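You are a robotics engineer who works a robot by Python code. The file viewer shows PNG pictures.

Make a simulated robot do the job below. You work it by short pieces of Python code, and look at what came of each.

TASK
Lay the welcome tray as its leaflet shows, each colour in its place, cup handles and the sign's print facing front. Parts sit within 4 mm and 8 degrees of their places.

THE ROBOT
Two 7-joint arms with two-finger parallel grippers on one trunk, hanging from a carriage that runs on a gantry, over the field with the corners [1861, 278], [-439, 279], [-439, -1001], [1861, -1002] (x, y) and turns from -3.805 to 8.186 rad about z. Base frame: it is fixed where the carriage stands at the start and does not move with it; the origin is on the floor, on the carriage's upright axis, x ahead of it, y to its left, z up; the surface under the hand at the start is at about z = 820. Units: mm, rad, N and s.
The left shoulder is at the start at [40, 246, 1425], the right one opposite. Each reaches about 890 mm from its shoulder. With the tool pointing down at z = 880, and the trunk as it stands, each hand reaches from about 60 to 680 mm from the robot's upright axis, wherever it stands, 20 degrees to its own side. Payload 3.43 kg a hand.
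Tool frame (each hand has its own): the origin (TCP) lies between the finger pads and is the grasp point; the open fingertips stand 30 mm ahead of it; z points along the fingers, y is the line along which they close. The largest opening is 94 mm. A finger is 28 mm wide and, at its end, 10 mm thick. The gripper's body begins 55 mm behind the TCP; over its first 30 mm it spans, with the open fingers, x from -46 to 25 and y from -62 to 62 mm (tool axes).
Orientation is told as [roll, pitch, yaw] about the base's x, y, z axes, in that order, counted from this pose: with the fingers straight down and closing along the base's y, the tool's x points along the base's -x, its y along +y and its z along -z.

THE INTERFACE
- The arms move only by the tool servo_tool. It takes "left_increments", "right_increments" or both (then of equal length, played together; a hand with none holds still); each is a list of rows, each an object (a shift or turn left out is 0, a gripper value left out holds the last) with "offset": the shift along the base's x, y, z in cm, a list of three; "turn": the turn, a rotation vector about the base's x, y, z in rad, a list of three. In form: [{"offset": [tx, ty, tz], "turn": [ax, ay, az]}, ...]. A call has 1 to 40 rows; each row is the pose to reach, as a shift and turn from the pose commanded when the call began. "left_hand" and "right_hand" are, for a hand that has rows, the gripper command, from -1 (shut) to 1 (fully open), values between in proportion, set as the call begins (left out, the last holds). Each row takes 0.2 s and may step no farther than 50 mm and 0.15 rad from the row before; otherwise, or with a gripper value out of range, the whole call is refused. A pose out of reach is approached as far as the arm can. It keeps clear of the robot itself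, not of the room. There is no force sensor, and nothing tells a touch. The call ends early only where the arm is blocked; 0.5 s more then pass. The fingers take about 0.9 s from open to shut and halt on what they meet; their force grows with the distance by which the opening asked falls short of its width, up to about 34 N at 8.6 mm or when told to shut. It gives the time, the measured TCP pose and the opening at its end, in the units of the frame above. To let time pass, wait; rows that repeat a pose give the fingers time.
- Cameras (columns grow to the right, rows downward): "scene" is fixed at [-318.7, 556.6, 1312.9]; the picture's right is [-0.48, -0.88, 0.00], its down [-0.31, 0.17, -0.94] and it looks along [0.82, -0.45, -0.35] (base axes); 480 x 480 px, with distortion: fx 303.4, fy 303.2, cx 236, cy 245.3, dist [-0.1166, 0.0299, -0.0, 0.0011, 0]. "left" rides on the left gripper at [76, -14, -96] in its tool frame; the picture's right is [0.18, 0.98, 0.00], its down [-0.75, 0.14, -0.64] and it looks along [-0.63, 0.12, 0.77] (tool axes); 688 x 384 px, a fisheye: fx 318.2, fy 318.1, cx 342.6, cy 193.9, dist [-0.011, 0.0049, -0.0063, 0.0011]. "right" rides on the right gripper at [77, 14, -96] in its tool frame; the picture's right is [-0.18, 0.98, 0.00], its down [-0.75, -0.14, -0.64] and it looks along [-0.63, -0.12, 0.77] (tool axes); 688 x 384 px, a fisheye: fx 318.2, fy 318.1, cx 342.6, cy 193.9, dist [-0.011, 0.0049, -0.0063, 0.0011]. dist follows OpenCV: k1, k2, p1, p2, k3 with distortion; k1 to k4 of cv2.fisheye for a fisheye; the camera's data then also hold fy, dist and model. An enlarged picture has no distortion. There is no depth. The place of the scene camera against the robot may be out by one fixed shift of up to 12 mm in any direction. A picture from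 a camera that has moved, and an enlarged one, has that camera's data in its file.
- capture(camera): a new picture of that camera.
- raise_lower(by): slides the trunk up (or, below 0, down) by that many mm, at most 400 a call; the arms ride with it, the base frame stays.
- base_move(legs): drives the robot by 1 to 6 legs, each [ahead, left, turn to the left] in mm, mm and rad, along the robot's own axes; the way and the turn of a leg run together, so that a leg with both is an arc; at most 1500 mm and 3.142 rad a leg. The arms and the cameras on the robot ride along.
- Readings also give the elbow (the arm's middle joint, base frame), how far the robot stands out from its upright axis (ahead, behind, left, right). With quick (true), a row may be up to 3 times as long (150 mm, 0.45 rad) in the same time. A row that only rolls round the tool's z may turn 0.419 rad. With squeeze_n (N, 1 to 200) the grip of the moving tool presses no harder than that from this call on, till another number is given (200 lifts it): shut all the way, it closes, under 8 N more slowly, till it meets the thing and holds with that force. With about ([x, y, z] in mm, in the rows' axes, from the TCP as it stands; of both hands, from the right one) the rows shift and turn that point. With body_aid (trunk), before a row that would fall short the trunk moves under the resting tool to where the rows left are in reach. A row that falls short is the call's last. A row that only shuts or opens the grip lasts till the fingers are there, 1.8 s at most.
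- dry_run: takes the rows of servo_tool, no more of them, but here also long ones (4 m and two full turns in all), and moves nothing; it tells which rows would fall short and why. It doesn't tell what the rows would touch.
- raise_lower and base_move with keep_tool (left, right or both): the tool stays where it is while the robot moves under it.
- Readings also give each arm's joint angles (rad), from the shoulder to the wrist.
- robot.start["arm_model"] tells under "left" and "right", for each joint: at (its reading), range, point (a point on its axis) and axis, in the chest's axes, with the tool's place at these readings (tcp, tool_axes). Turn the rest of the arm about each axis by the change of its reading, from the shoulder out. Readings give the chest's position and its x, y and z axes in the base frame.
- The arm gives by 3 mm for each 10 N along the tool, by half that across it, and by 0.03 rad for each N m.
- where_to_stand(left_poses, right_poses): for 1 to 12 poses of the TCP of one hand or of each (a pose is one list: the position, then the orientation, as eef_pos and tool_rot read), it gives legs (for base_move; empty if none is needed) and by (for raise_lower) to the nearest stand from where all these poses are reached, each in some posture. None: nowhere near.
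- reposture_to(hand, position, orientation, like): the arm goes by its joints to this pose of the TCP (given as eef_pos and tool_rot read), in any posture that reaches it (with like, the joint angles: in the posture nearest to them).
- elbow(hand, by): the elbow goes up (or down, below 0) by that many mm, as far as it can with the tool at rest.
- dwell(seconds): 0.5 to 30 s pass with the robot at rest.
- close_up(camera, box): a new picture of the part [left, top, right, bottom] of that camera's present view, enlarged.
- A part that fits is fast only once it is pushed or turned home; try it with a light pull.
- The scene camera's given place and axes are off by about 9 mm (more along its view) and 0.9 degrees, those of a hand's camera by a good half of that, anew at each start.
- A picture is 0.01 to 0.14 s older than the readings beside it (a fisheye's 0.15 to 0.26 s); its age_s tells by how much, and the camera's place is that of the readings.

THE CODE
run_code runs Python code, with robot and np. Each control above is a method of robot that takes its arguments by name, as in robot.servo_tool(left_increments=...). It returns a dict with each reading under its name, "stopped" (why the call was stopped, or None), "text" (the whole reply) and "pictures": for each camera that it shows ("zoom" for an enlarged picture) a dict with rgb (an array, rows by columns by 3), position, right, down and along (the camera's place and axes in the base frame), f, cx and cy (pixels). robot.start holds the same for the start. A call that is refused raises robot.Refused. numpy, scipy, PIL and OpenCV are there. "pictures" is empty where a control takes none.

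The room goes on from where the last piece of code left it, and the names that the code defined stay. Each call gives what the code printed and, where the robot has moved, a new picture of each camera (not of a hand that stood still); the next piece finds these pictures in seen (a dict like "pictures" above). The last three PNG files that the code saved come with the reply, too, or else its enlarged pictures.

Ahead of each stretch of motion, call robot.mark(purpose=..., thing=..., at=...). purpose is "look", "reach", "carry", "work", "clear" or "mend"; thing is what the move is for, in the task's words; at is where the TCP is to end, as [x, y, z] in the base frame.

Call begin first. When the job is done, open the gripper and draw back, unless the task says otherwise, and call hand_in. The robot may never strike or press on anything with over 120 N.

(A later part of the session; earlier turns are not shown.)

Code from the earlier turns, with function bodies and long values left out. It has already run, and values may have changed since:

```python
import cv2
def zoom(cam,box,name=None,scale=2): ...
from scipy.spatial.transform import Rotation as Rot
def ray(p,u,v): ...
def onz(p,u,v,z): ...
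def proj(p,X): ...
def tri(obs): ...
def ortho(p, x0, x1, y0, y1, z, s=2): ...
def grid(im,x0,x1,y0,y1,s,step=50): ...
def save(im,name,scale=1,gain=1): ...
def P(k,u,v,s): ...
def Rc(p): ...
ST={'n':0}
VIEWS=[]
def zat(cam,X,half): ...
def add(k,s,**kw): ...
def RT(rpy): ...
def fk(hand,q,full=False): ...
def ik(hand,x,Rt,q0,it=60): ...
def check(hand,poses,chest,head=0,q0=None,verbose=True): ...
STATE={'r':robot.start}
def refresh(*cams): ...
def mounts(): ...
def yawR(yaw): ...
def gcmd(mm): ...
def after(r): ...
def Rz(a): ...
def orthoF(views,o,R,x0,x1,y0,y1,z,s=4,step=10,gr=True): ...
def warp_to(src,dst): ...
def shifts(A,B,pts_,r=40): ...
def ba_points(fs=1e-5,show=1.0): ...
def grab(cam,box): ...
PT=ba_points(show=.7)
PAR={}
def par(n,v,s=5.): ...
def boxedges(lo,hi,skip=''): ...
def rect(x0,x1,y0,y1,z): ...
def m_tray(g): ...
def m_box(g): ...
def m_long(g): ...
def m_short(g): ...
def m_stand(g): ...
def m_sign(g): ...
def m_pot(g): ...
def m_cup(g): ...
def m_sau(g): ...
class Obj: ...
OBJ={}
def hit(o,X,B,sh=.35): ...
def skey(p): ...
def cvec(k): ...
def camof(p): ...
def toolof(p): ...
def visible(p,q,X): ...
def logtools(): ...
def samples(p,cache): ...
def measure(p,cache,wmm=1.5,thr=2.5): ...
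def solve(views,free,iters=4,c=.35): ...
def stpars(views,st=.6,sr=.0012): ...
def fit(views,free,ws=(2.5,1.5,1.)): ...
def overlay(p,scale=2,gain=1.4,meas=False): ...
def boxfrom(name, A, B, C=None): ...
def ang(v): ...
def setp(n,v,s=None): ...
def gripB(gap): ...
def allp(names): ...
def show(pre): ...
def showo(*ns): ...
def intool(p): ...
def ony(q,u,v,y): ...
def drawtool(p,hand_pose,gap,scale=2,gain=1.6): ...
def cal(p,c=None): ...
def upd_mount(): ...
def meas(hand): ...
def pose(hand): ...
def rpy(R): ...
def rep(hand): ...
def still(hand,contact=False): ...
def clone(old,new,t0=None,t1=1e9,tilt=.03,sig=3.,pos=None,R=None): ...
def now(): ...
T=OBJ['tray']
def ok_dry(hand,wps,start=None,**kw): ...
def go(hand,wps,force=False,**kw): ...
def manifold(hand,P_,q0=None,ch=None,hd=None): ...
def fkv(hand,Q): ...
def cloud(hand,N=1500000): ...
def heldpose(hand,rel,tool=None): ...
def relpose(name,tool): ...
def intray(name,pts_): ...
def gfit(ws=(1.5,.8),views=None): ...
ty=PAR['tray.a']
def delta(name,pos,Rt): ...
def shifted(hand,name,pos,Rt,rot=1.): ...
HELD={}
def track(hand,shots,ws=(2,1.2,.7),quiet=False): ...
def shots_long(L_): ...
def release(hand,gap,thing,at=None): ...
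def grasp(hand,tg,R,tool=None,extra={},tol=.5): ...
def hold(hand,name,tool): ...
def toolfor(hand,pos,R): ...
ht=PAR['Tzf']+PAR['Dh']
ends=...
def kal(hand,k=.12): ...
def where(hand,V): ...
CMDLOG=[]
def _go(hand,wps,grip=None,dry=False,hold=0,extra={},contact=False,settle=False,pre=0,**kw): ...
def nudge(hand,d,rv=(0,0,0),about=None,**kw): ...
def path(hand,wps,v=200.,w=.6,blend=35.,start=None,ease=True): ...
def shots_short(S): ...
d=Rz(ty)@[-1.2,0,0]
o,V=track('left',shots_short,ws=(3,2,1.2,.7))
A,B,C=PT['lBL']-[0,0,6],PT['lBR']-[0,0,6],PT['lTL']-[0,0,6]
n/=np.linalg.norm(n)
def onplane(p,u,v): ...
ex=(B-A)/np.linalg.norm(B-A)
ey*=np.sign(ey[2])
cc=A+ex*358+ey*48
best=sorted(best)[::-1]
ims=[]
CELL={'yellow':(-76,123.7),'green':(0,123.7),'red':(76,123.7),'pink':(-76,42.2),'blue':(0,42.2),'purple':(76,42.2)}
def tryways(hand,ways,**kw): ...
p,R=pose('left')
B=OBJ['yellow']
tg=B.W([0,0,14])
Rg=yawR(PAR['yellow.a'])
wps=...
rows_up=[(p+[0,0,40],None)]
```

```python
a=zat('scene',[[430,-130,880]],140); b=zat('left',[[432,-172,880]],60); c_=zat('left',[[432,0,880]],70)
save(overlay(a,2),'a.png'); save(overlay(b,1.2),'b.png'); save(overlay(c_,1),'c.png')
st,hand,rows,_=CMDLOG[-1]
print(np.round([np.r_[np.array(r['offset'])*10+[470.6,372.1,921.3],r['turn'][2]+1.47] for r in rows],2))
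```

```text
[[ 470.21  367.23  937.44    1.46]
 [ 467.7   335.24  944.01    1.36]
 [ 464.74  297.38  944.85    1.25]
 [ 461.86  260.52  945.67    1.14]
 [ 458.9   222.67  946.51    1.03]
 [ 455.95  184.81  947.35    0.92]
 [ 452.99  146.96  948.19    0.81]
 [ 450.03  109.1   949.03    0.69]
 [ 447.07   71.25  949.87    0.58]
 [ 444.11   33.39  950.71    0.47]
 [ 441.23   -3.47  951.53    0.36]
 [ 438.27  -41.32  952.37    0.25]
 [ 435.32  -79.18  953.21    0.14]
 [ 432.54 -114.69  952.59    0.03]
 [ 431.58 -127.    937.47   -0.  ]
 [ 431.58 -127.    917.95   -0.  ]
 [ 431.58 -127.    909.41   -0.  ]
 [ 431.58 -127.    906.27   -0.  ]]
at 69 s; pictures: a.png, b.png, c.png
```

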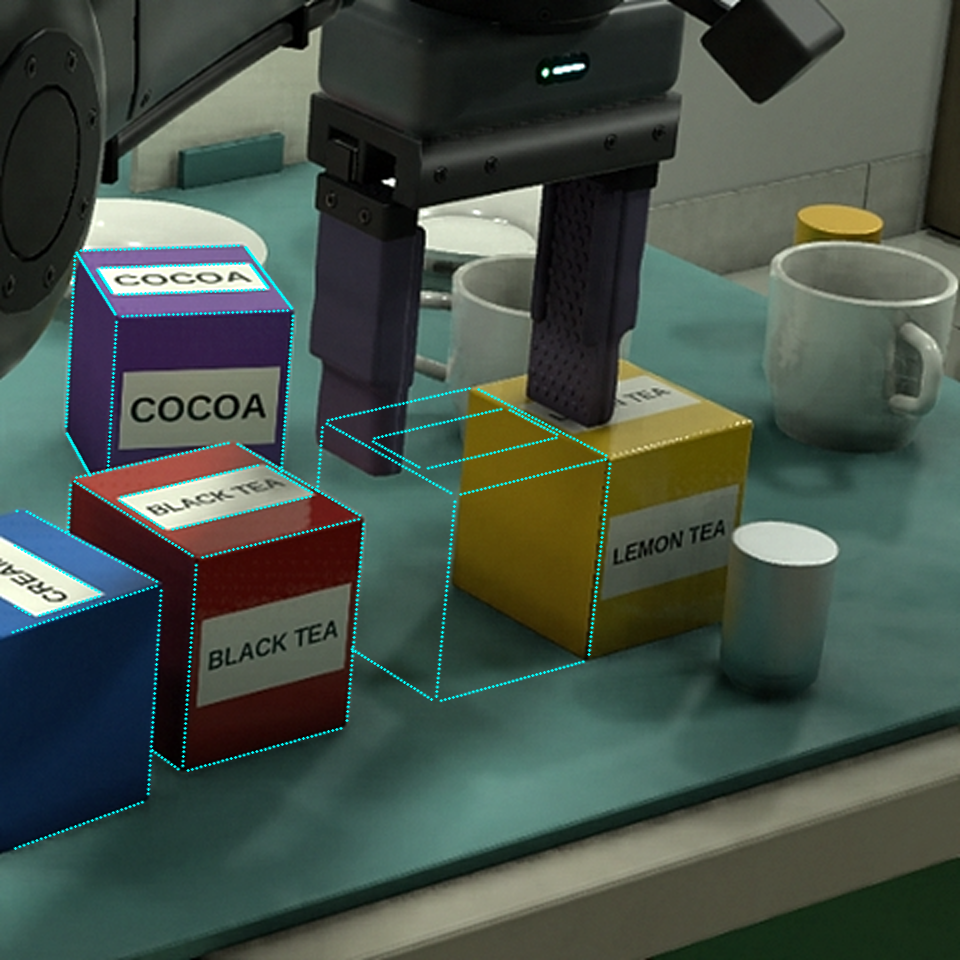

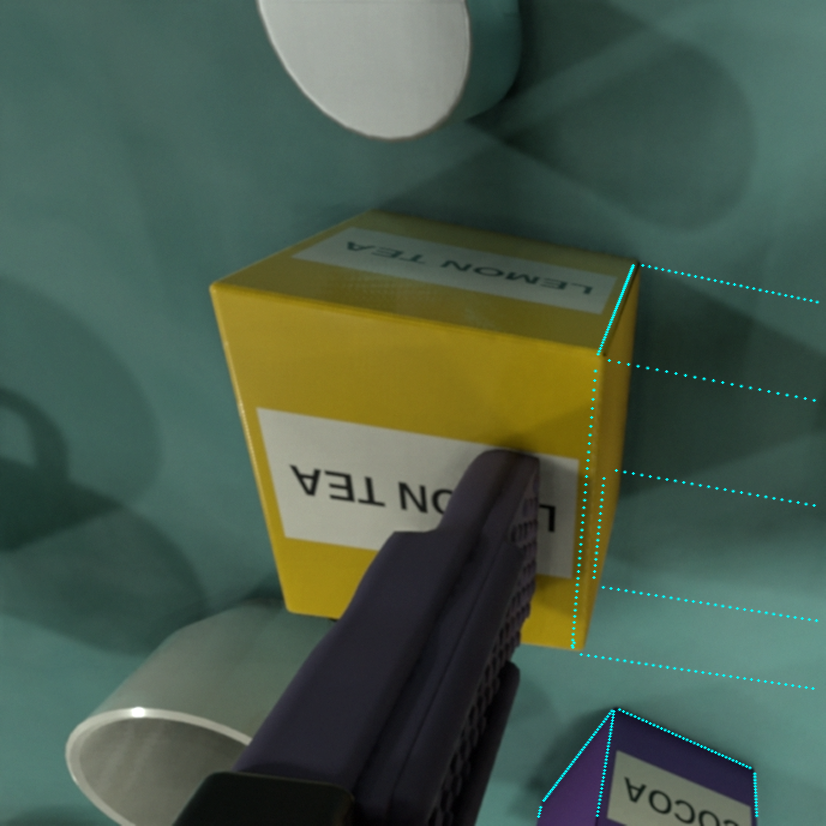

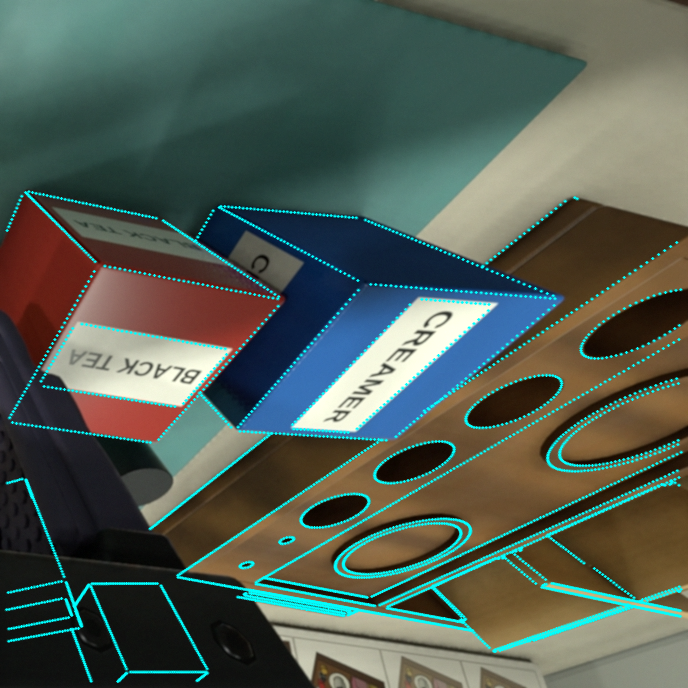

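```python
def place_new(old,new,dpos=(0,0,0),da=0,sig=5.):
    o=OBJ[old]; c0=o.pose()[0]+dpos; o.t1=min(o.t1,ST['n']-1); return Obj(new,o.model,c0,PAR[old+'.a']+da,ST['n'],sig=sig)
B=place_new('yellow','yellow2',[0,-56.5,0]); OBJ['yellow'].t1=ST['n']-3
zat('left',[[576,-131,890],[600,3,890]],40); zat('scene',[T.W([0,80,0])],130)
V=now(); s2=OBJ['sh2!']; print(fit(V,stpars(V)+B.pp,ws=(3,2,1,.7))); showo('yellow2'); where('left',V)
def resid(V):
    out={}
    for p in V:
        if p.get('M'):
            for n in np.unique(p['M']['nm']): out.setdefault(n,[]).extend(np.abs(p['res'][p['M']['nm']==n]))
    print({str(k):(len(v),round(float(np.median(v)),2)) for k,v in out.items()})
resid(V)
```

```text
(5684, 0.126)
yellow2 [ 431.72 -182.44  892.36] yaw 0.0143 r 0.0000 p 0.0000 sd [0.08, 0.06, 0.07]
seen-aim [ 0.88  0.12 -0.19] [ 0.      0.0007 -0.0001]
{'blue': (561, 0.15), 'purple': (591, 0.09), 'red': (646, 0.13), 'yellow2': (649, 0.16), 'long4': (294, 0.08), 'sh1!': (381, 0.14), 'sh2!': (277, 0.15), 'tray': (2200, 0.12), 'pink': (22, 0.21), 'green': (63, 0.19)}
at 69 s; pictures: 452_zoom.png, 453_zoom.png
```

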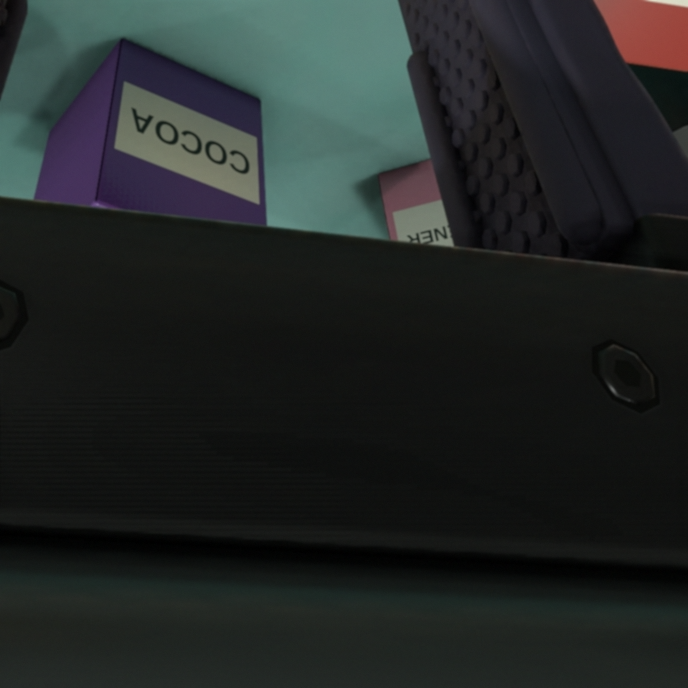

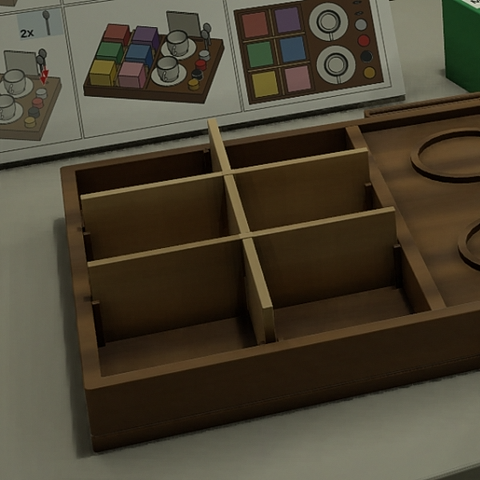

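```python
p,R=pose('left'); tg=B.W([0,0,14]); Rg=yawR(PAR['yellow2.a'])
print(ok_dry('left',[(p+[0,0,16],None,100),(tg+[0,0,34],Rg,120),(tg,None,70)],blend=15))
robot.mark(purpose='mend',thing='yellow box',at=list(map(float,tg)))
go('left',[(p+[0,0,16],None,100),(tg+[0,0,34],Rg,120),(tg+[0,0,24],None,70)],blend=15,settle=True)
def check_obj(hand,name,half=50,extra=(),ws=(3,1.5,.7),img=None):
    o=OBJ[name]; c0,R1=o.pose(); new=name.split('^')[0]+'^%d'%ST['n']
    n=place_new(name,new,sig=3.)
    a=zat(hand,[c0+[0,0,-10]],half); zat('scene',[c0+[0,0,-20]],90); grab(hand,[150,0,540,200])
    for X,hf in extra: zat(hand,X,hf)
    V=now(); r=fit(V,stpars(V)+n.pp,ws=ws)
    print(new,r,'moved',np.round(n.pose()[0]-c0,2),round(PAR[new+'.a']-PAR[name+'.a'],4)); resid(V); where(hand,V)
    if img: save(overlay(a,1),img)
    return n,V
B,V=check_obj('left','yellow2',img='a.png')
```

```text
(True, 'every row is in reach')
t 70.8 left meas [ 432.2 -182.2  931.1] [0.0026 0.001  0.0117] aim [ 431.8 -182.4  930.4] gap 68.3 q [-0.01 -0.06 -1.14  1.7  -0.18 -1.75  1.33]
yellow2^60 (1563, 0.128) moved [ 0.11 -0.2   0.05] -0.0012
{'purple': (219, 0.16), 'yellow2^60': (1073, 0.11), 'red': (261, 0.18), 'tray': (10, 0.14)}
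seen-aim [2.03 0.67 0.25] [ 0.0008  0.0013 -0.0022]
at 71 s; pictures: scene, left, a.png
```

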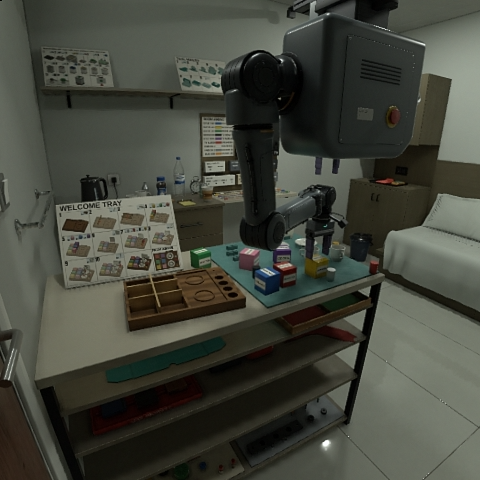

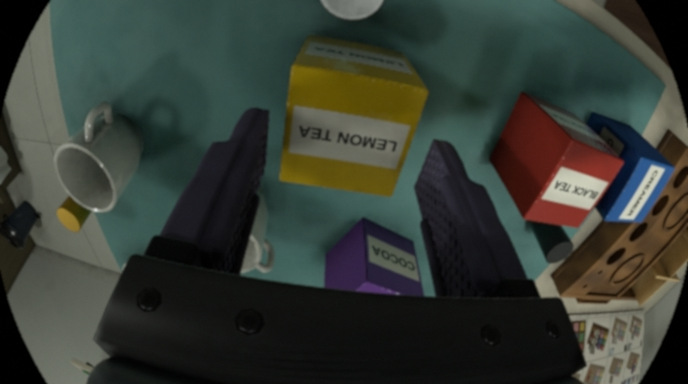

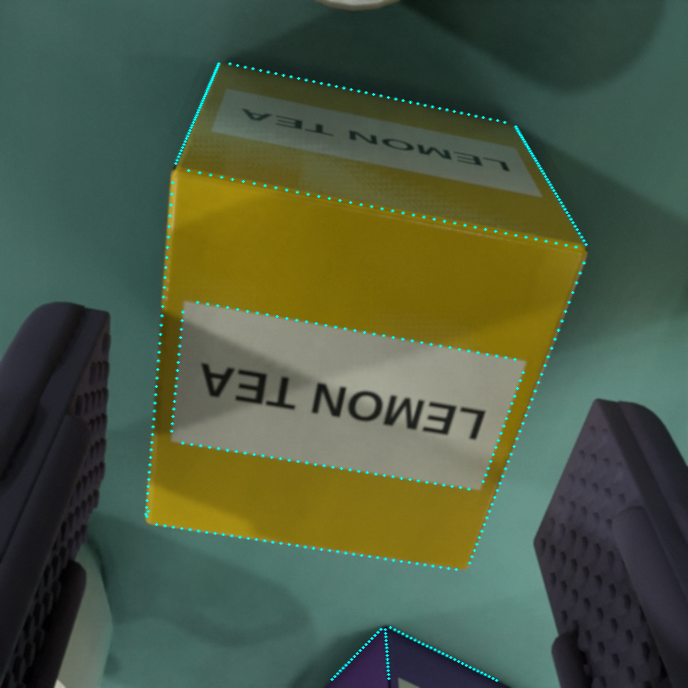

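```python
def pick(hand,o,V,local,Rg,thing,squeeze=20,v=70,k=.8,ty_off=-.6):
    tl=toolof([p for p in V if p['cam']==hand][0]); p,R=pose(hand); tg=o.W(local)-Rg@[0,ty_off,0]
    e=(tl[0]-p)*k; er=Rot.from_rotvec(Rot.from_matrix(tl[1]@R.T).as_rotvec()*k*.5).as_matrix()
    robot.mark(purpose='reach',thing=thing,at=list(map(float,tg)))
    a=tg-e; mid=np.r_[a[:2],p[2]-min(8,(p[2]-a[2])*.3)]
    go(hand,[(mid,er.T@Rg,v*.8),(a,None,v)],blend=10,contact=True)
    go(hand,[],grip='shut',extra=dict(squeeze_n=squeeze),contact=True)
    hold(hand,o.name,(tg,Rg))
def box_hover(nm): return T.W([*CELL[nm],ht+PAR['Bh']+7])
def shots_box(o):
    zat('left',[o.W([-15,0,-10])],45); grab('left',[30,0,330,220]); grab('left',[400,0,670,220]); zat('scene',[T.W([0,80,20])],140)
pick('left',B,V,[0,0,14],yawR(PAR[B.name+'.a']),'yellow box')
p,R=pose('left'); tp,tR=toolfor('left',box_hover('yellow'),Rz(ty)); print(tp)
up=np.r_[p[:2],987]
wps=tryways('left',[[(up,None),(np.r_[tp[:2]+[0,-40],987],tR),(tp+[0,0,14],None,150),(tp,None,70)],[(up,None),([540,150,987],None),(np.r_[tp[:2]+[20,-40],980],tR),(tp+[0,0,14],None,150),(tp,None,70)]],blend=20)
robot.mark(purpose='carry',thing='yellow box',at=list(map(float,tp-[0,0,53])))
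go('left',wps,blend=20,settle=True)
o,V=track('left',shots_box,ws=(3,2,1.2,.7)); where('left',V); resid(V)
def boxrep(o): 
    R1=T.pose()[1].T@o.pose()[1]; print(o.name,np.round(intray(o.name,[[0,0,-PAR['Bh']]])[0],2),np.round(Rot.from_matrix(R1).as_euler('xyz'),4))
boxrep(o); save(overlay(V[-1],2,1.6),'b.png')
```

```text
t 71.7 left meas [ 431.6 -181.9  906.6] [0.0028 0.0011 0.0124] aim [ 430.2 -182.4  906.2] gap 68.3 q [ 0.   -0.05 -1.16  1.64 -0.17 -1.68  1.34]
t 72.8 left meas [ 431.6 -181.8  906.5] [0.0028 0.0012 0.0124] aim [ 430.2 -182.4  906.2] gap 56.2 q [ 0.   -0.05 -1.16  1.64 -0.17 -1.68  1.34]
[439.51267273 438.78460302 960.99770617]
t 77.9 left meas [438.5 438.8 960.4] [-0.0016 -0.0007 -0.1103] aim [439.4 438.8 960.9] gap 56.0 q [-0.28 -0.15  0.79  2.12  0.4  -1.83 -1.3 ]
(5387, 0.17) in hand [ 0.68 -0.64 13.84] slip [ 0.68 -0.04 -0.16] [ 0.0049 -0.0015  0.0097] stn [-0.98 -0.09  0.56]
seen-aim [-0.22 -0.23 -0.56] [ 0.0004 -0.0007 -0.0038]
{'long4': (327, 0.17), 'sh1!': (175, 0.13), 'sh2!': (293, 0.18), 'tray': (3312, 0.17), 'yellow2^60~64': (936, 0.2), 'blue': (54, 0.22), 'pink': (75, 0.11), 'purple': (58, 0.05), 'green': (157, 0.15)}
yellow2^60~64 [-76.87 123.13  26.63] [-0.0046 -0.0023 -0.0141]
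at 78 s; pictures: scene, left, b.png
```

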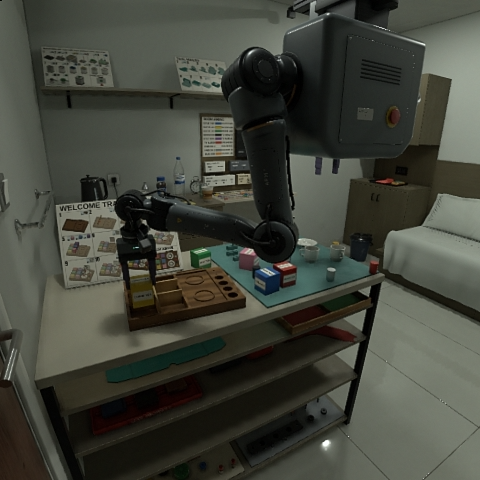

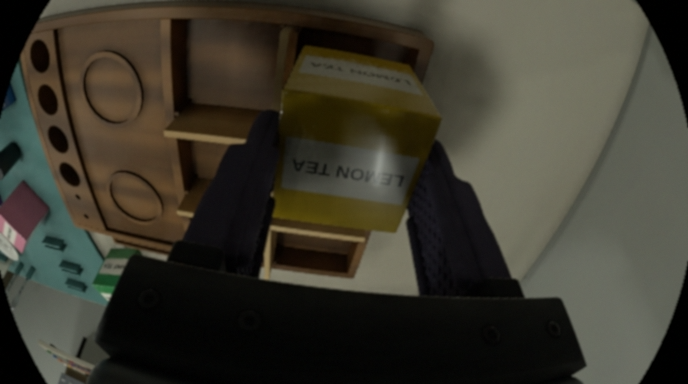

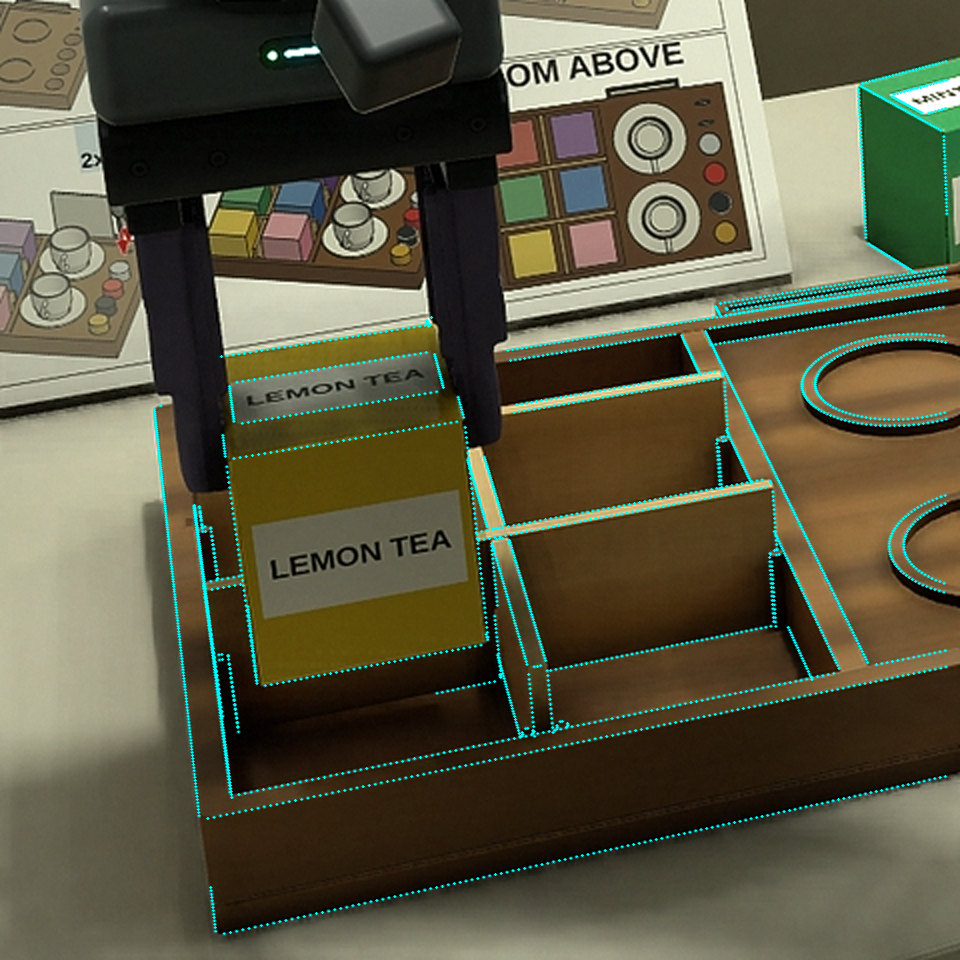

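```python
def setdown(hand,o,pos,Rt,thing,press=.5,v=90,k=.8):
    """o's origin to pos; fast first, slow at the end"""
    c0,dt,dR=delta(o.name,pos,Rt); dR=Rot.from_rotvec(Rot.from_matrix(dR).as_rotvec()*k).as_matrix(); p,R=pose(hand)
    a=c0+dR@(p-c0)+dt*[k,k,1]-[0,0,press]; robot.mark(purpose='carry',thing=thing,at=list(map(float,a)))
    dz=p[2]-a[2]; wps=[(np.r_[a[:2],p[2]-min(5,dz*.25)],dR@R,40),(a+[0,0,min(8,dz*.4)],None,v),(a,None,25)]
    go(hand,wps,blend=10,contact=True)
def put(hand,gap,thing,pos,Rt,at):
    robot.mark(purpose='clear',thing=thing,at=list(map(float,at)))
    go(hand,[],grip=gap,contact=True); name=HELD.pop(hand)[0]
    return clone(name,name.split('~')[0].split('^')[0]+'!',pos=pos,R=Rt,sig=3,tilt=0)
PLACED={}
def box_put_and_next(o,nm,nxt,nxt_thing,yaw,gap=68,via=()):
    pos=T.W([*CELL[nm],PAR['Tzf']+PAR['Bh']])
    setdown('left',o,pos,Rz(ty),nm+' box'); p,R=pose('left')
    PLACED[nm]=put('left',gap,nm+' box',pos,Rz(ty),p+[0,0,45])
    if nxt is None: return
    tg=OBJ[nxt].W([0,0,14]); z=955
    base=[(np.r_[p[:2],z],None,150)]; end=[(np.r_[tg[:2],z],yawR(yaw)),(tg+[0,0,26],None,80)]
    wps=tryways('left',[base+list(via)+end,base+[([560,250,z],None)]+end],blend=20)
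    robot.mark(purpose='reach',thing=nxt_thing,at=list(map(float,tg)))
    go('left',wps,blend=20,settle=True)
def check_placed(nm,hand='left'):
    n=PLACED[nm]; zat('scene',[n.W([0,0,-10])],75); V=[p for p in VIEWS if p['st']>=n.t0]
    z0=PAR[n.name+'.z']; fit(V,stpars(V)+[k for k in n.pp if not k.endswith('.z')],ws=(3,1.5,.7)); boxrep(n)
box_put_and_next(o,'yellow','green','green box',PAR['green.a'])
B,V=check_obj('left','green',img='a.png'); check_placed('yellow')
```

```text
t 79.6 left meas [439.5 439.8 908.8] [ 0.0064  0.0015 -0.0935] aim [440.2 438.9 908.1] gap 56.0 q [-0.24 -0.2   0.82  1.98  0.4  -1.67 -1.34]
t 80.4 left meas [439.8 439.4 908.7] [ 0.0064  0.0015 -0.0937] aim [440.2 438.9 908.1] gap 67.7 q [-0.24 -0.2   0.82  1.98  0.4  -1.67 -1.33]
no: left hand would fall short: row 8, 9, 10, 11, 12, 13, 14, 15, 16 (row 8: the arm would meet the robot's body; short by 37.0 mm and 0.035 rad; another posture of the arm reaches the last pose; with bod
no: left hand would fall short: row 8, 9, 10, 11, 12, 13, 14, 15, 16 (row 8: the arm would meet the robot's body; short by 9.0 mm and 0.0 rad; another posture of the arm reaches the last pose; with body_a
Traceback (most recent call last):
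  File "code64", line 26, in <module>
    box_put_and_next(o,'yellow','green','green box',PAR['green.a'])
    ~~~~~~~~~~~~~~~~^^^^^^^^^^^^^^^^^^^^^^^^^^^^^^^^^^^^^^^^^^^^^^^
  File "code64", line 20, in box_put_and_next
    wps=tryways('left',[base+list(via)+end,base+[([560,250,z],None)]+end],blend=20)
  File "code59", line 8, in tryways
    raise RuntimeError('no way')
RuntimeError: no way
at 80 s; pictures: scene, left
```

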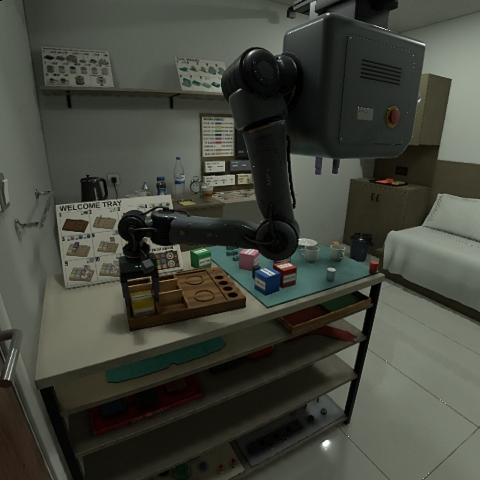

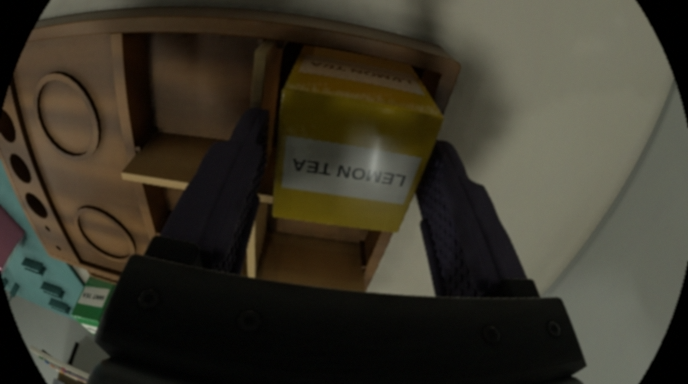

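```python
def plan(hand,head,tail,vias=None,verbose=False,**kw):
    """head and tail waypoints; finds the straightest curve and the highest pace that the arm can follow"""
    p0=np.array(head[-1][0]) if head else pose(hand)[0]; p1=np.array(tail[0][0])
    Ra=pose(hand)[1]
    for w_ in head: Ra=Ra if w_[1] is None else w_[1]
    Rb=Ra if tail[0][1] is None else tail[0][1]; rv=Rot.from_matrix(Rb@Ra.T).as_rotvec(); d=p1-p0; nrm=np.array([-d[1],d[0],0])/np.hypot(d[0],d[1])
    C=[]
    for off in([0,-30,30,-60,60,-100,100] if vias is None else vias):
        for v in(200,140,100):
            C.append((abs(off)/30+(200-v)/40,off,v))
    for _,off,v in sorted(C):
        mid=[] if off==0 else [(p0+d*s+nrm*off*(1 if s==.5 else .75),Rot.from_rotvec(rv*s).as_matrix()@Ra,v) for s in(.25,.5,.75)]
        wps=list(head)+mid+[(tail[0][0],tail[0][1],v)]+list(tail[1:])
        if len(path(hand,wps,**kw))>40: continue
        ok,t=ok_dry(hand,wps,**kw)
        if ok: print('way',off,v); return wps
        if verbose: print(off,v,t[:110])
    raise RuntimeError('no way: '+t)
p,R=pose('left'); tg=OBJ['green'].W([0,0,14]); z=955
wps=plan('left',[(np.r_[p[:2],z],None,150)],[(np.r_[tg[:2],z],yawR(PAR['green.a'])),(tg+[0,0,26],None,80)],verbose=True,blend=20)
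```

```text
0 200 left hand would fall short: row 8, 9, 10, 11, 12, 13, 14, 15, 16 (row 8: the arm would meet the robot's body; 
-30 200 left hand would fall short: row 8, 9, 10, 11, 12, 13, 14, 15, 16 (row 8: the arm would meet the robot's body; 
30 200 left hand would fall short: row 8, 9, 10, 11, 12, 13, 14, 15, 16 (row 8: the arm would meet the robot's body; 
0 140 left hand would fall short: row 9, 10, 11, 12, 13, 14, 15, 16, 17, 18, 19, 20 (row 9: the arm would meet the r
-60 200 left hand would fall short: row 10 (row 10: the arm would meet the robot's body; short by 39.0 mm and 0.035 ra
60 200 left hand would fall short: row 8, 9, 10, 11, 12, 13, 14, 15, 16 (row 8: the arm would meet the robot's body; 
-30 140 left hand would fall short: row 9, 10, 11, 12, 13, 14, 15, 16, 17, 18, 19, 20 (row 9: the arm would meet the r
0 100 left hand would fall short: row 12, 13, 14, 15, 16, 17, 18, 19, 20, 21, 22, 23, 24, 25 (row 12: the arm would 
30 140 left hand would fall short: row 10, 11, 12, 13, 14, 15, 16, 17, 18, 19, 20 (row 10: the arm would meet the rob
way -100 200
at 80 s; pictures: scene
```

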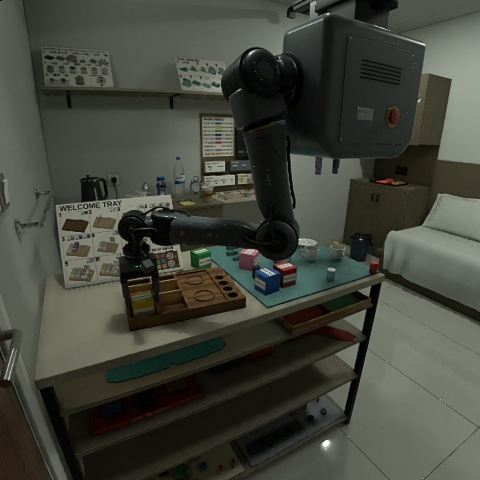

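```python
robot.mark(purpose='reach',thing='green box',at=list(map(float,tg)))
go('left',wps,blend=20,settle=True)
B,V=check_obj('left','green',img='a.png'); check_placed('yellow')
```

```text
t 84.8 left meas [704.9 159.  924.1] [ 0.0021 -0.0021  0.1929] aim [705.7 159.1 924.3] gap 67.7 q [ 0.1   0.03 -0.18  1.63  0.26 -1.73  0.1 ]
green^68 (1623, 0.106) moved [ 0.43 -0.22 -0.19] -0.0034
{'green^68': (1044, 0.1), 'tray': (579, 0.11)}
seen-aim [ 0.39 -0.21  0.1 ] [ 0.0024 -0.0001 -0.0025]
yellow2! [-75.1  125.26 -25.73] [0.     0.     0.0093]
at 85 s; pictures: scene, left, a.png
```

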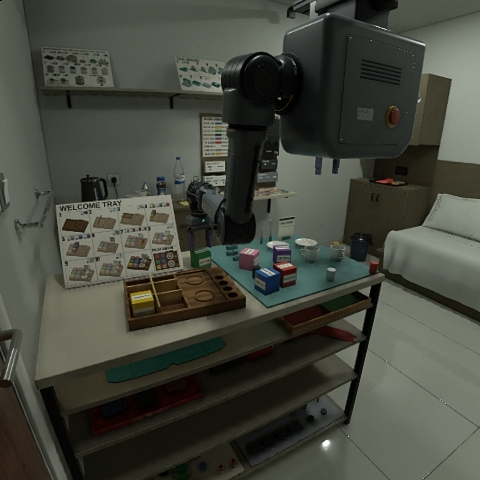

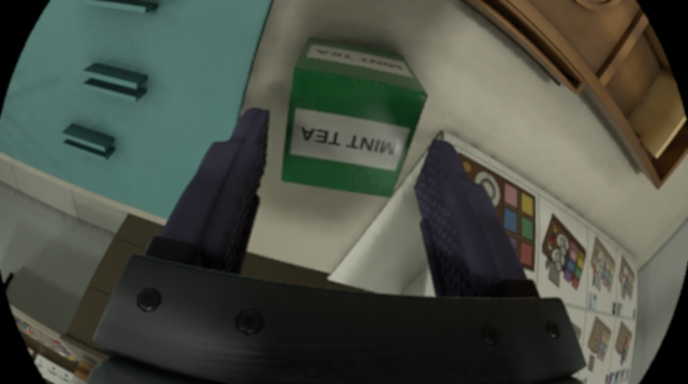

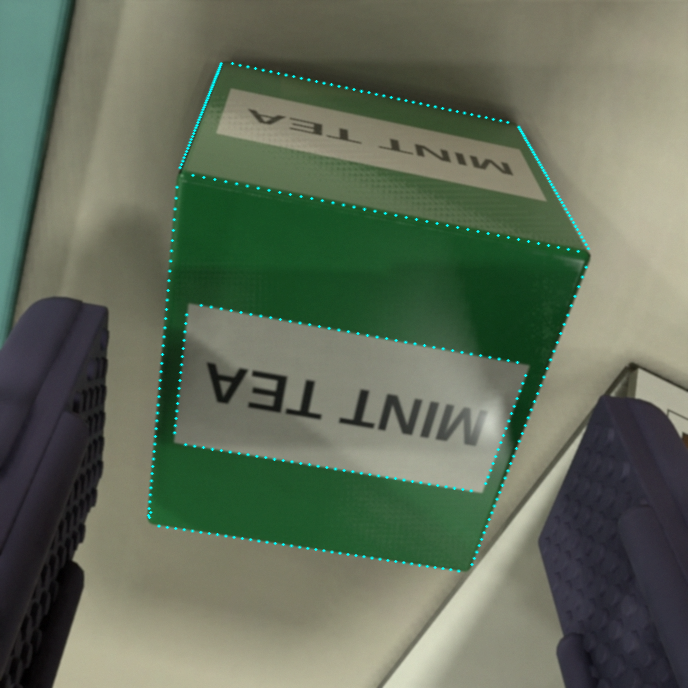

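```python
def box_carry(B,V,nm,yaw=None):
    pick('left',B,V,[0,0,14],yawR(PAR[B.name+'.a'] if yaw is None else yaw),nm+' box')
    g=STATE['r']['left_finger_gap']; assert 54<g<58.5,g
    p,R=pose('left'); tp,tR=toolfor('left',box_hover(nm),Rz(ty))
    wps=plan('left',[(np.r_[p[:2],987],None)],[(np.r_[tp[:2],987],tR),(tp,None,80)],blend=20)
    robot.mark(purpose='carry',thing=nm+' box',at=list(map(float,tp-[0,0,53])))
    go('left',wps,blend=20,settle=True)
    o,V=track('left',shots_box,ws=(3,2,1.2,.7)); where('left',V); resid(V); boxrep(o); save(overlay(V[-1],1.5,1.6),'b.png')
    return o,V
o,V=box_carry(B,V,'green')
```

```text
t 86.1 left meas [704.8 159.1 898.9] [ 0.0019 -0.0021  0.1927] aim [705.8 159.7 898.1] gap 67.7 q [ 0.09  0.01 -0.16  1.57  0.26 -1.65  0.09]
t 87.3 left meas [704.8 159.  898.8] [ 0.0017 -0.0023  0.1926] aim [705.8 159.7 898.1] gap 55.9 q [ 0.09  0.01 -0.16  1.57  0.26 -1.65  0.09]
Traceback (most recent call last):
  File "code67", line 11, in <module>
    o,V=box_carry(B,V,'green')
        ~~~~~~~~~^^^^^^^^^^^^^
  File "code67", line 6, in box_carry
    wps=plan('left',[(np.r_[p[:2],987],None)],[(np.r_[tp[:2],987],tR),(tp,None,80)],blend=20)
  File "code65", line 19, in plan
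    raise RuntimeError('no way: '+t)
RuntimeError: no way: left hand would fall short: row 8, 9, 10, 11, 12, 13, 14, 15, 16, 17, 18, 19, 20, 21, 22, 23, 24, 25, 26 (row 8: the arm would meet the robot's body; short by 21.0 mm and 0.017 rad; another posture of the arm reaches the last pose; with body_aid the robot looks for a place from which the rows are in reach)
at 87 s; pictures: scene, left
```

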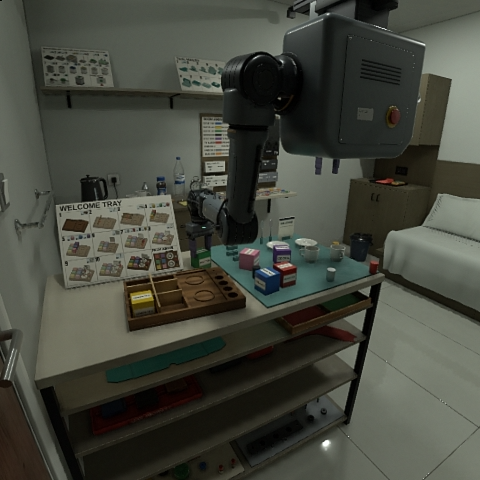

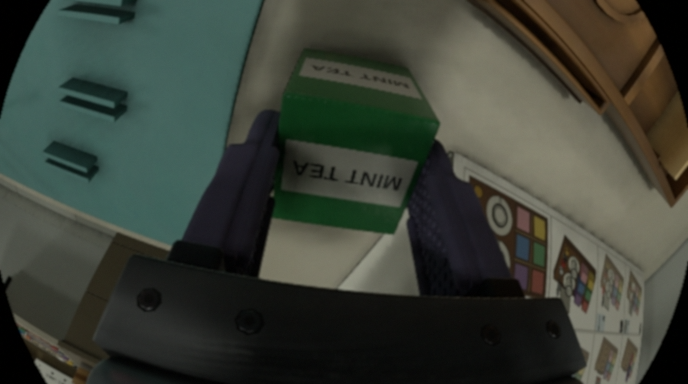

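```python
p,R=pose('left'); tp,tR=toolfor('left',box_hover('green'),Rz(ty))
for z in(966,987):
  for off in(-50,0,60,100,140,180):
    try:
        wps=plan('left',[(np.r_[p[:2],z],None)],[(np.r_[tp[:2],z],tR),(tp,None,80)],vias=[off],blend=20); print(z,off,'ok')
    except RuntimeError as e: print(z,off,str(e)[:75])
m=manifold('left',[*p,0,0,.19])
for q,e in m[::3]: print('   ',np.round(q,2),np.round(e))
```

```text
966 -50 no way: left hand would fall short: row 8, 9, 10, 11, 12, 13, 14, 15, 16, 1
966 0 no way: left hand would fall short: row 7, 8, 9, 10, 11, 12, 13, 14, 15, 16
966 60 no way: left hand would fall short: row 8, 9, 10, 11, 12, 13, 14, 15, 16, 1
966 100 no way: left hand would fall short: row 10, 11, 12, 13, 14, 15, 16, 17, 18,
way 140 200
966 140 ok
way 180 200
966 180 ok
987 -50 no way: left hand would fall short: row 6, 7, 8, 9, 10, 11, 12, 13, 14, 15,
987 0 no way: left hand would fall short: row 6, 7, 8, 9, 10, 11, 12, 13, 14, 15,
987 60 no way: left hand would fall short: row 6, 7, 8, 9, 10, 11, 12, 13, 14, 15,
987 100 no way: left hand would fall short: row 8, 9, 10, 11, 12, 13, 14, 15, 16, 1
987 140 no way: left hand would fall short: row 11, 12, 13, 14, 15, 16, 17, 18, 19,
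way 180 200
987 180 ok
    [ 0.26 -0.06  0.2   1.34 -1.41 -1.68  1.42] [ 400.  183. 1106.]
    [ 0.21 -0.06  0.17  1.41 -1.2  -1.67  1.22] [ 385.  182. 1101.]
    [ 0.17 -0.06  0.14  1.46 -0.98 -1.67  1.04] [ 372.  182. 1097.]
    [ 0.14 -0.05  0.09  1.5  -0.75 -1.66  0.85] [ 361.  183. 1094.]
    [ 0.11 -0.04  0.04  1.53 -0.52 -1.65  0.67] [ 352.  185. 1092.]
    [ 0.1  -0.03 -0.02  1.55 -0.29 -1.65  0.49] [ 347.  188. 1091.]
    [ 0.09 -0.01 -0.08  1.56 -0.05 -1.65  0.32] [ 345.  191. 1090.]
    [ 0.09  0.   -0.14  1.56  0.18 -1.65  0.14] [ 346.  193. 1091.]
    [ 0.11  0.02 -0.21  1.54  0.49 -1.65 -0.09] [ 352.  196. 1092.]
    [ 0.14  0.02 -0.27  1.51  0.72 -1.66 -0.27] [ 361.  196. 1094.]
    [ 0.18  0.02 -0.31  1.47  0.95 -1.66 -0.46] [ 372.  196. 1096.]
    [ 0.22  0.02 -0.35  1.41  1.17 -1.67 -0.65] [ 385.  193. 1100.]
    [ 0.26  0.01 -0.38  1.35  1.39 -1.68 -0.84] [ 399.  190. 1105.]
at 87 s; pictures: scene
```

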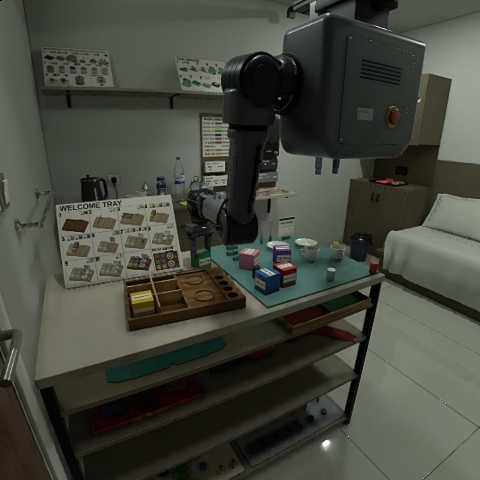

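```python
def arc(pts_,z,Ra,Rb,v=200):
    rv=Rot.from_matrix(Rb@Ra.T).as_rotvec(); n=len(pts_)
    return [(np.r_[q_[:2],z if np.isscalar(z) else z[i]],Rot.from_rotvec(rv*(i+1)/n).as_matrix()@Ra,v) for i,q_ in enumerate(pts_)]
ways=[[(np.r_[p[:2],z],None)]+arc([a,b,c_,tp],z,R,tR)+[(tp,None,80)] for z in(975,968) for a,b,c_ in [([590,160],[515,210],[505,300]),([570,150],[500,200],[500,300]),([560,140],[485,200],[497,310])]]
wps=tryways('left',ways,blend=30); print(np.round([w_[0] for w_ in wps]))
robot.mark(purpose='carry',thing='green box',at=list(map(float,tp-[0,0,53])))
go('left',wps,blend=30,settle=True)
o,V=track('left',shots_box,ws=(3,2,1.2,.7)); where('left',V); resid(V); boxrep(o); save(overlay(V[-1],1.5,1.6),'b.png')
```

```text
no: left hand would fall short: row 8, 9, 10, 11, 12, 13, 14, 15, 16 (row 8: the arm would meet the robot's body; short by 37.0 mm and 0.035 rad; another posture of the arm reaches the last pose; with bod
no: left hand would fall short: row 10, 11, 12, 13, 14, 15, 16, 17 (row 10: the arm would meet the robot's body; short by 12.0 mm and 0.017 rad; another posture of the arm reaches the last pose; with body
no: left hand would fall short: row 11, 12, 13, 14, 15, 16, 17 (row 11: the arm would meet the robot's body; short by 29.0 mm and 0.017 rad; another posture of the arm reaches the last pose; with body_aid
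no: left hand would fall short: row 9, 10, 11, 12, 13, 14, 15 (row 9: the arm would meet the robot's body; short by 7.0 mm and 0.0 rad; another posture of the arm reaches the last pose; with body_aid the 
[[706. 160. 968.]
 [570. 150. 968.]
 [500. 200. 968.]
 [500. 300. 968.]
 [515. 431. 968.]
 [515. 431. 961.]]
t 91.7 left meas [513.1 429.8 959.6] [ 0.0057  0.002  -0.1082] aim [514.8 430.7 960.8] gap 55.9 q [-0.17 -0.08  0.7   2.02  0.18 -1.83 -0.99]
(6314, 0.167) in hand [-1.32 -0.66 14.72] slip [-1.32 -0.06  0.72] [0.0034 0.0051 0.0114] stn [-0.82  1.58  0.82]
seen-aim [-0.48 -0.86 -1.21] [ 0.0036  0.0036 -0.0052]
{'green^68~72': (830, 0.23), 'long4': (539, 0.14), 'sh1!': (200, 0.15), 'sh2!': (583, 0.19), 'tray': (3244, 0.15), 'yellow2!': (675, 0.15), 'pink': (243, 0.28)}
green^68~72 [ -0.04 122.76  25.01] [ 0.0008  0.009  -0.0171]
at 92 s; pictures: scene, left, b.png
```

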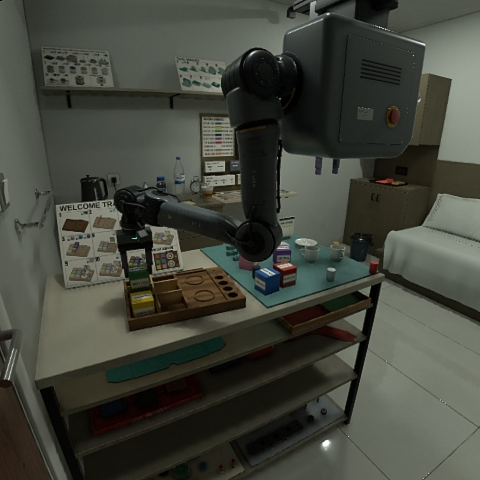

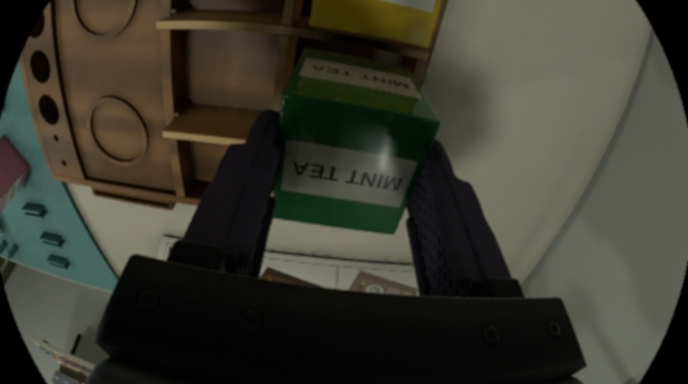

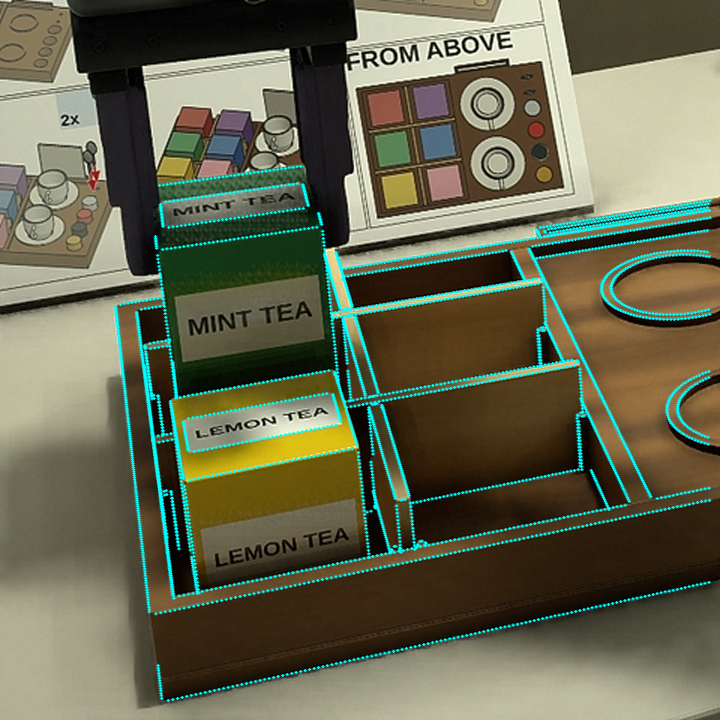

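```python
def lag(hand):
    V=[p for p in now() if p['cam']==hand]; tl=toolof(V[0]); p,R=pose(hand); return tl[0]-p,Rot.from_matrix(tl[1]@R.T).as_rotvec()
def setdown(hand,o,pos,Rt,thing,press=.3,v=90,lam=.6):
    c0,dt,dR=delta(o.name,pos,Rt); e,er=lag(hand); dR=Rot.from_rotvec(Rot.from_matrix(dR).as_rotvec()+lam*er).as_matrix(); p,R=pose(hand)
    a=c0+dR@(p-c0)+dt+lam*e-[0,0,press]; robot.mark(purpose='carry',thing=thing,at=list(map(float,a)))
    dz=p[2]-a[2]; wps=[(np.r_[a[:2],p[2]-min(5,dz*.25)],dR@R,40),(a+[0,0,min(8,dz*.4)],None,v),(a,None,25)]
    go(hand,wps,blend=10,contact=True)
def plan2(hand,head,tail,**kw):
    try: return plan(hand,head,tail,vias=[0,-40,40,-80,80,-120,120,-160,160],**kw)
    except RuntimeError as e: raise
def box_put_and_next(o,nm,nxt,nxt_thing,yaw,gap=68,dz=14):
    pos=T.W([*CELL[nm],PAR['Tzf']+PAR['Bh']])
    setdown('left',o,pos,Rz(ty),nm+' box'); p,R=pose('left')
    PLACED[nm]=put('left',gap,nm+' box',pos,Rz(ty),p+[0,0,45])
    if nxt is None: return
    goto_next(nxt,nxt_thing,yaw,dz)
def goto_next(nxt,nxt_thing,yaw,dz=14,z=955,above=26):
    p,R=pose('left'); tg=OBJ[nxt].W([0,0,dz])
    wps=plan2('left',[(np.r_[p[:2],z],None,150)],[(np.r_[tg[:2],z],yawR(yaw)),(tg+[0,0,above],None,80)],blend=20)
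    robot.mark(purpose='reach',thing=nxt_thing,at=list(map(float,tg)))
    go('left',wps,blend=20,settle=True)
box_put_and_next(o,'green','red','red box',PAR['red.a'])
B,V=check_obj('left','red',img='a.png'); check_placed('green')
```

```text
t 93.3 left meas [515.1 430.6 910.6] [ 0.0014 -0.0067 -0.0949] aim [513.9 431.2 909.1] gap 55.9 q [-0.16 -0.12  0.72  1.89  0.18 -1.69 -1.01]
t 94.1 left meas [515.1 430.6 910.7] [ 0.0014 -0.0068 -0.0948] aim [513.9 431.2 909.1] gap 67.9 q [-0.16 -0.12  0.72  1.89  0.18 -1.69 -1.01]
way 0 200
t 98.5 left meas [434.  -37.6 933. ] [ 0.0004 -0.0023  0.0014] aim [431.8 -37.1 932.3] gap 67.9 q [-0.2   0.28 -0.96  2.07 -0.05 -1.74  1.03]
red^76 (2127, 0.14) moved [ 0.01 -0.17  0.02] -0.0034
{'blue': (714, 0.17), 'red^76': (1044, 0.11), 'pink': (169, 0.19), 'purple': (86, 0.08), 'tray': (114, 0.12)}
seen-aim [ 2.71 -0.1   0.49] [ 0.0011 -0.0013 -0.0012]
green! [  1.65 123.91 -25.73] [0.     0.     0.0131]
at 98 s; pictures: scene, left, a.png
```

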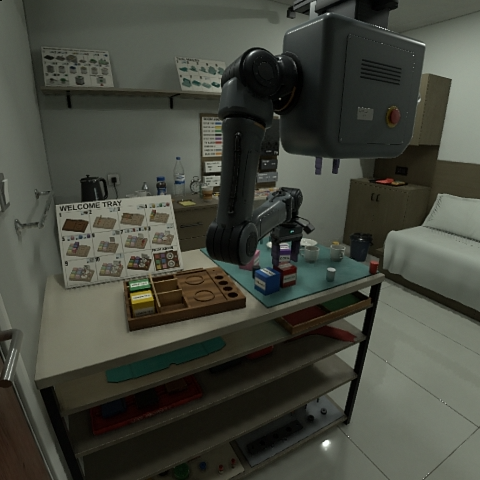

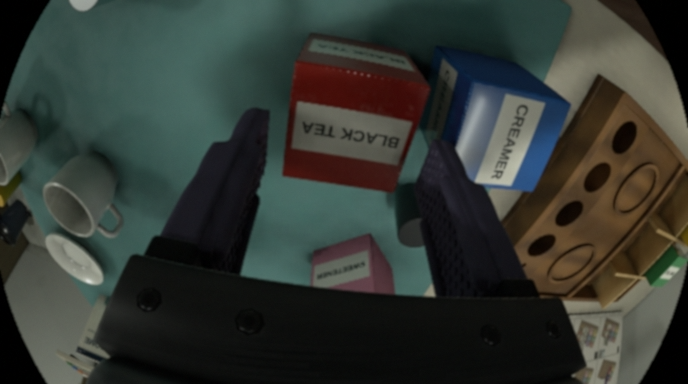

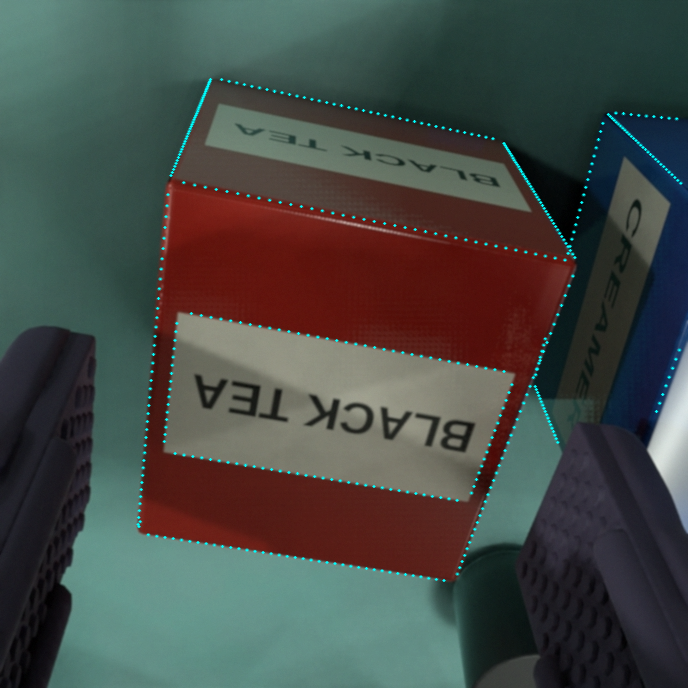

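```python
def carry_box(nm):
    p,R=pose('left'); tp,tR=toolfor('left',box_hover(nm),Rz(ty)); z=985
    up=[(np.r_[p[:2],z],None)]
    try: wps=plan('left',up,[(np.r_[tp[:2],z],tR),(tp,None,80)],vias=[0,40,80,120,-40],blend=20)
    except RuntimeError:
        wps=tryways('left',[up+arc([[x1,150],[x1,300],[x2,tp[1]],tp],z,R,tR)+[(tp,None,80)] for x1,x2 in((490,520),(470,500),(450,480),(430,460))],blend=25)
    robot.mark(purpose='carry',thing=nm+' box',at=list(map(float,tp-[0,0,53])))
    go('left',wps,blend=20,settle=True)
    o,V=track('left',shots_box,ws=(3,2,1.2,.7)); where('left',V); resid(V); boxrep(o); save(overlay(V[-1],1.5,1.6),'b.png')
    return o,V
def box_carry(B,V,nm,yaw=None):
    pick('left',B,V,[0,0,14],yawR(PAR[B.name+'.a'] if yaw is None else yaw),nm+' box')
    g=STATE['r']['left_finger_gap']; assert 54<g<58.5,g
    return carry_box(nm)
o,V=box_carry(B,V,'red')
```

```text
t 99.9 left meas [430.2 -36.3 905.4] [ 0.0019 -0.0007  0.0016] aim [429.4 -36.3 905.9] gap 67.9 q [-0.2   0.29 -0.97  2.01 -0.04 -1.66  1.04]
t 100.9 left meas [430.3 -36.3 905.8] [ 0.0017 -0.0008  0.0016] aim [429.4 -36.3 905.9] gap 55.8 q [-0.2   0.29 -0.97  2.01 -0.04 -1.66  1.04]
way 80 200
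t 105.5 left meas [591.3 423.4 960.8] [-0.0007 -0.0001 -0.1043] aim [590.8 422.9 960.9] gap 55.8 q [-0.07  0.1   0.45  1.84  0.47 -1.85 -1.  ]
(6119, 0.14) in hand [-0.8  -0.62 13.7 ] slip [-0.8  -0.02 -0.3 ] [0.0001 0.0042 0.0092] stn [-0.06 -0.11  2.05]
seen-aim [ 1.32  0.32 -1.22] [-0.0022 -0.0004  0.001 ]
{'green!': (518, 0.1), 'long4': (723, 0.1), 'red^76~80': (883, 0.24), 'sh1!': (421, 0.15), 'tray': (2566, 0.13), 'pink': (98, 0.5), 'sh2!': (472, 0.24), 'yellow2!': (438, 0.14)}
red^76~80 [ 77.95 123.87  26.14] [-0.0025  0.0038 -0.0082]
at 106 s; pictures: scene, left, b.png
```

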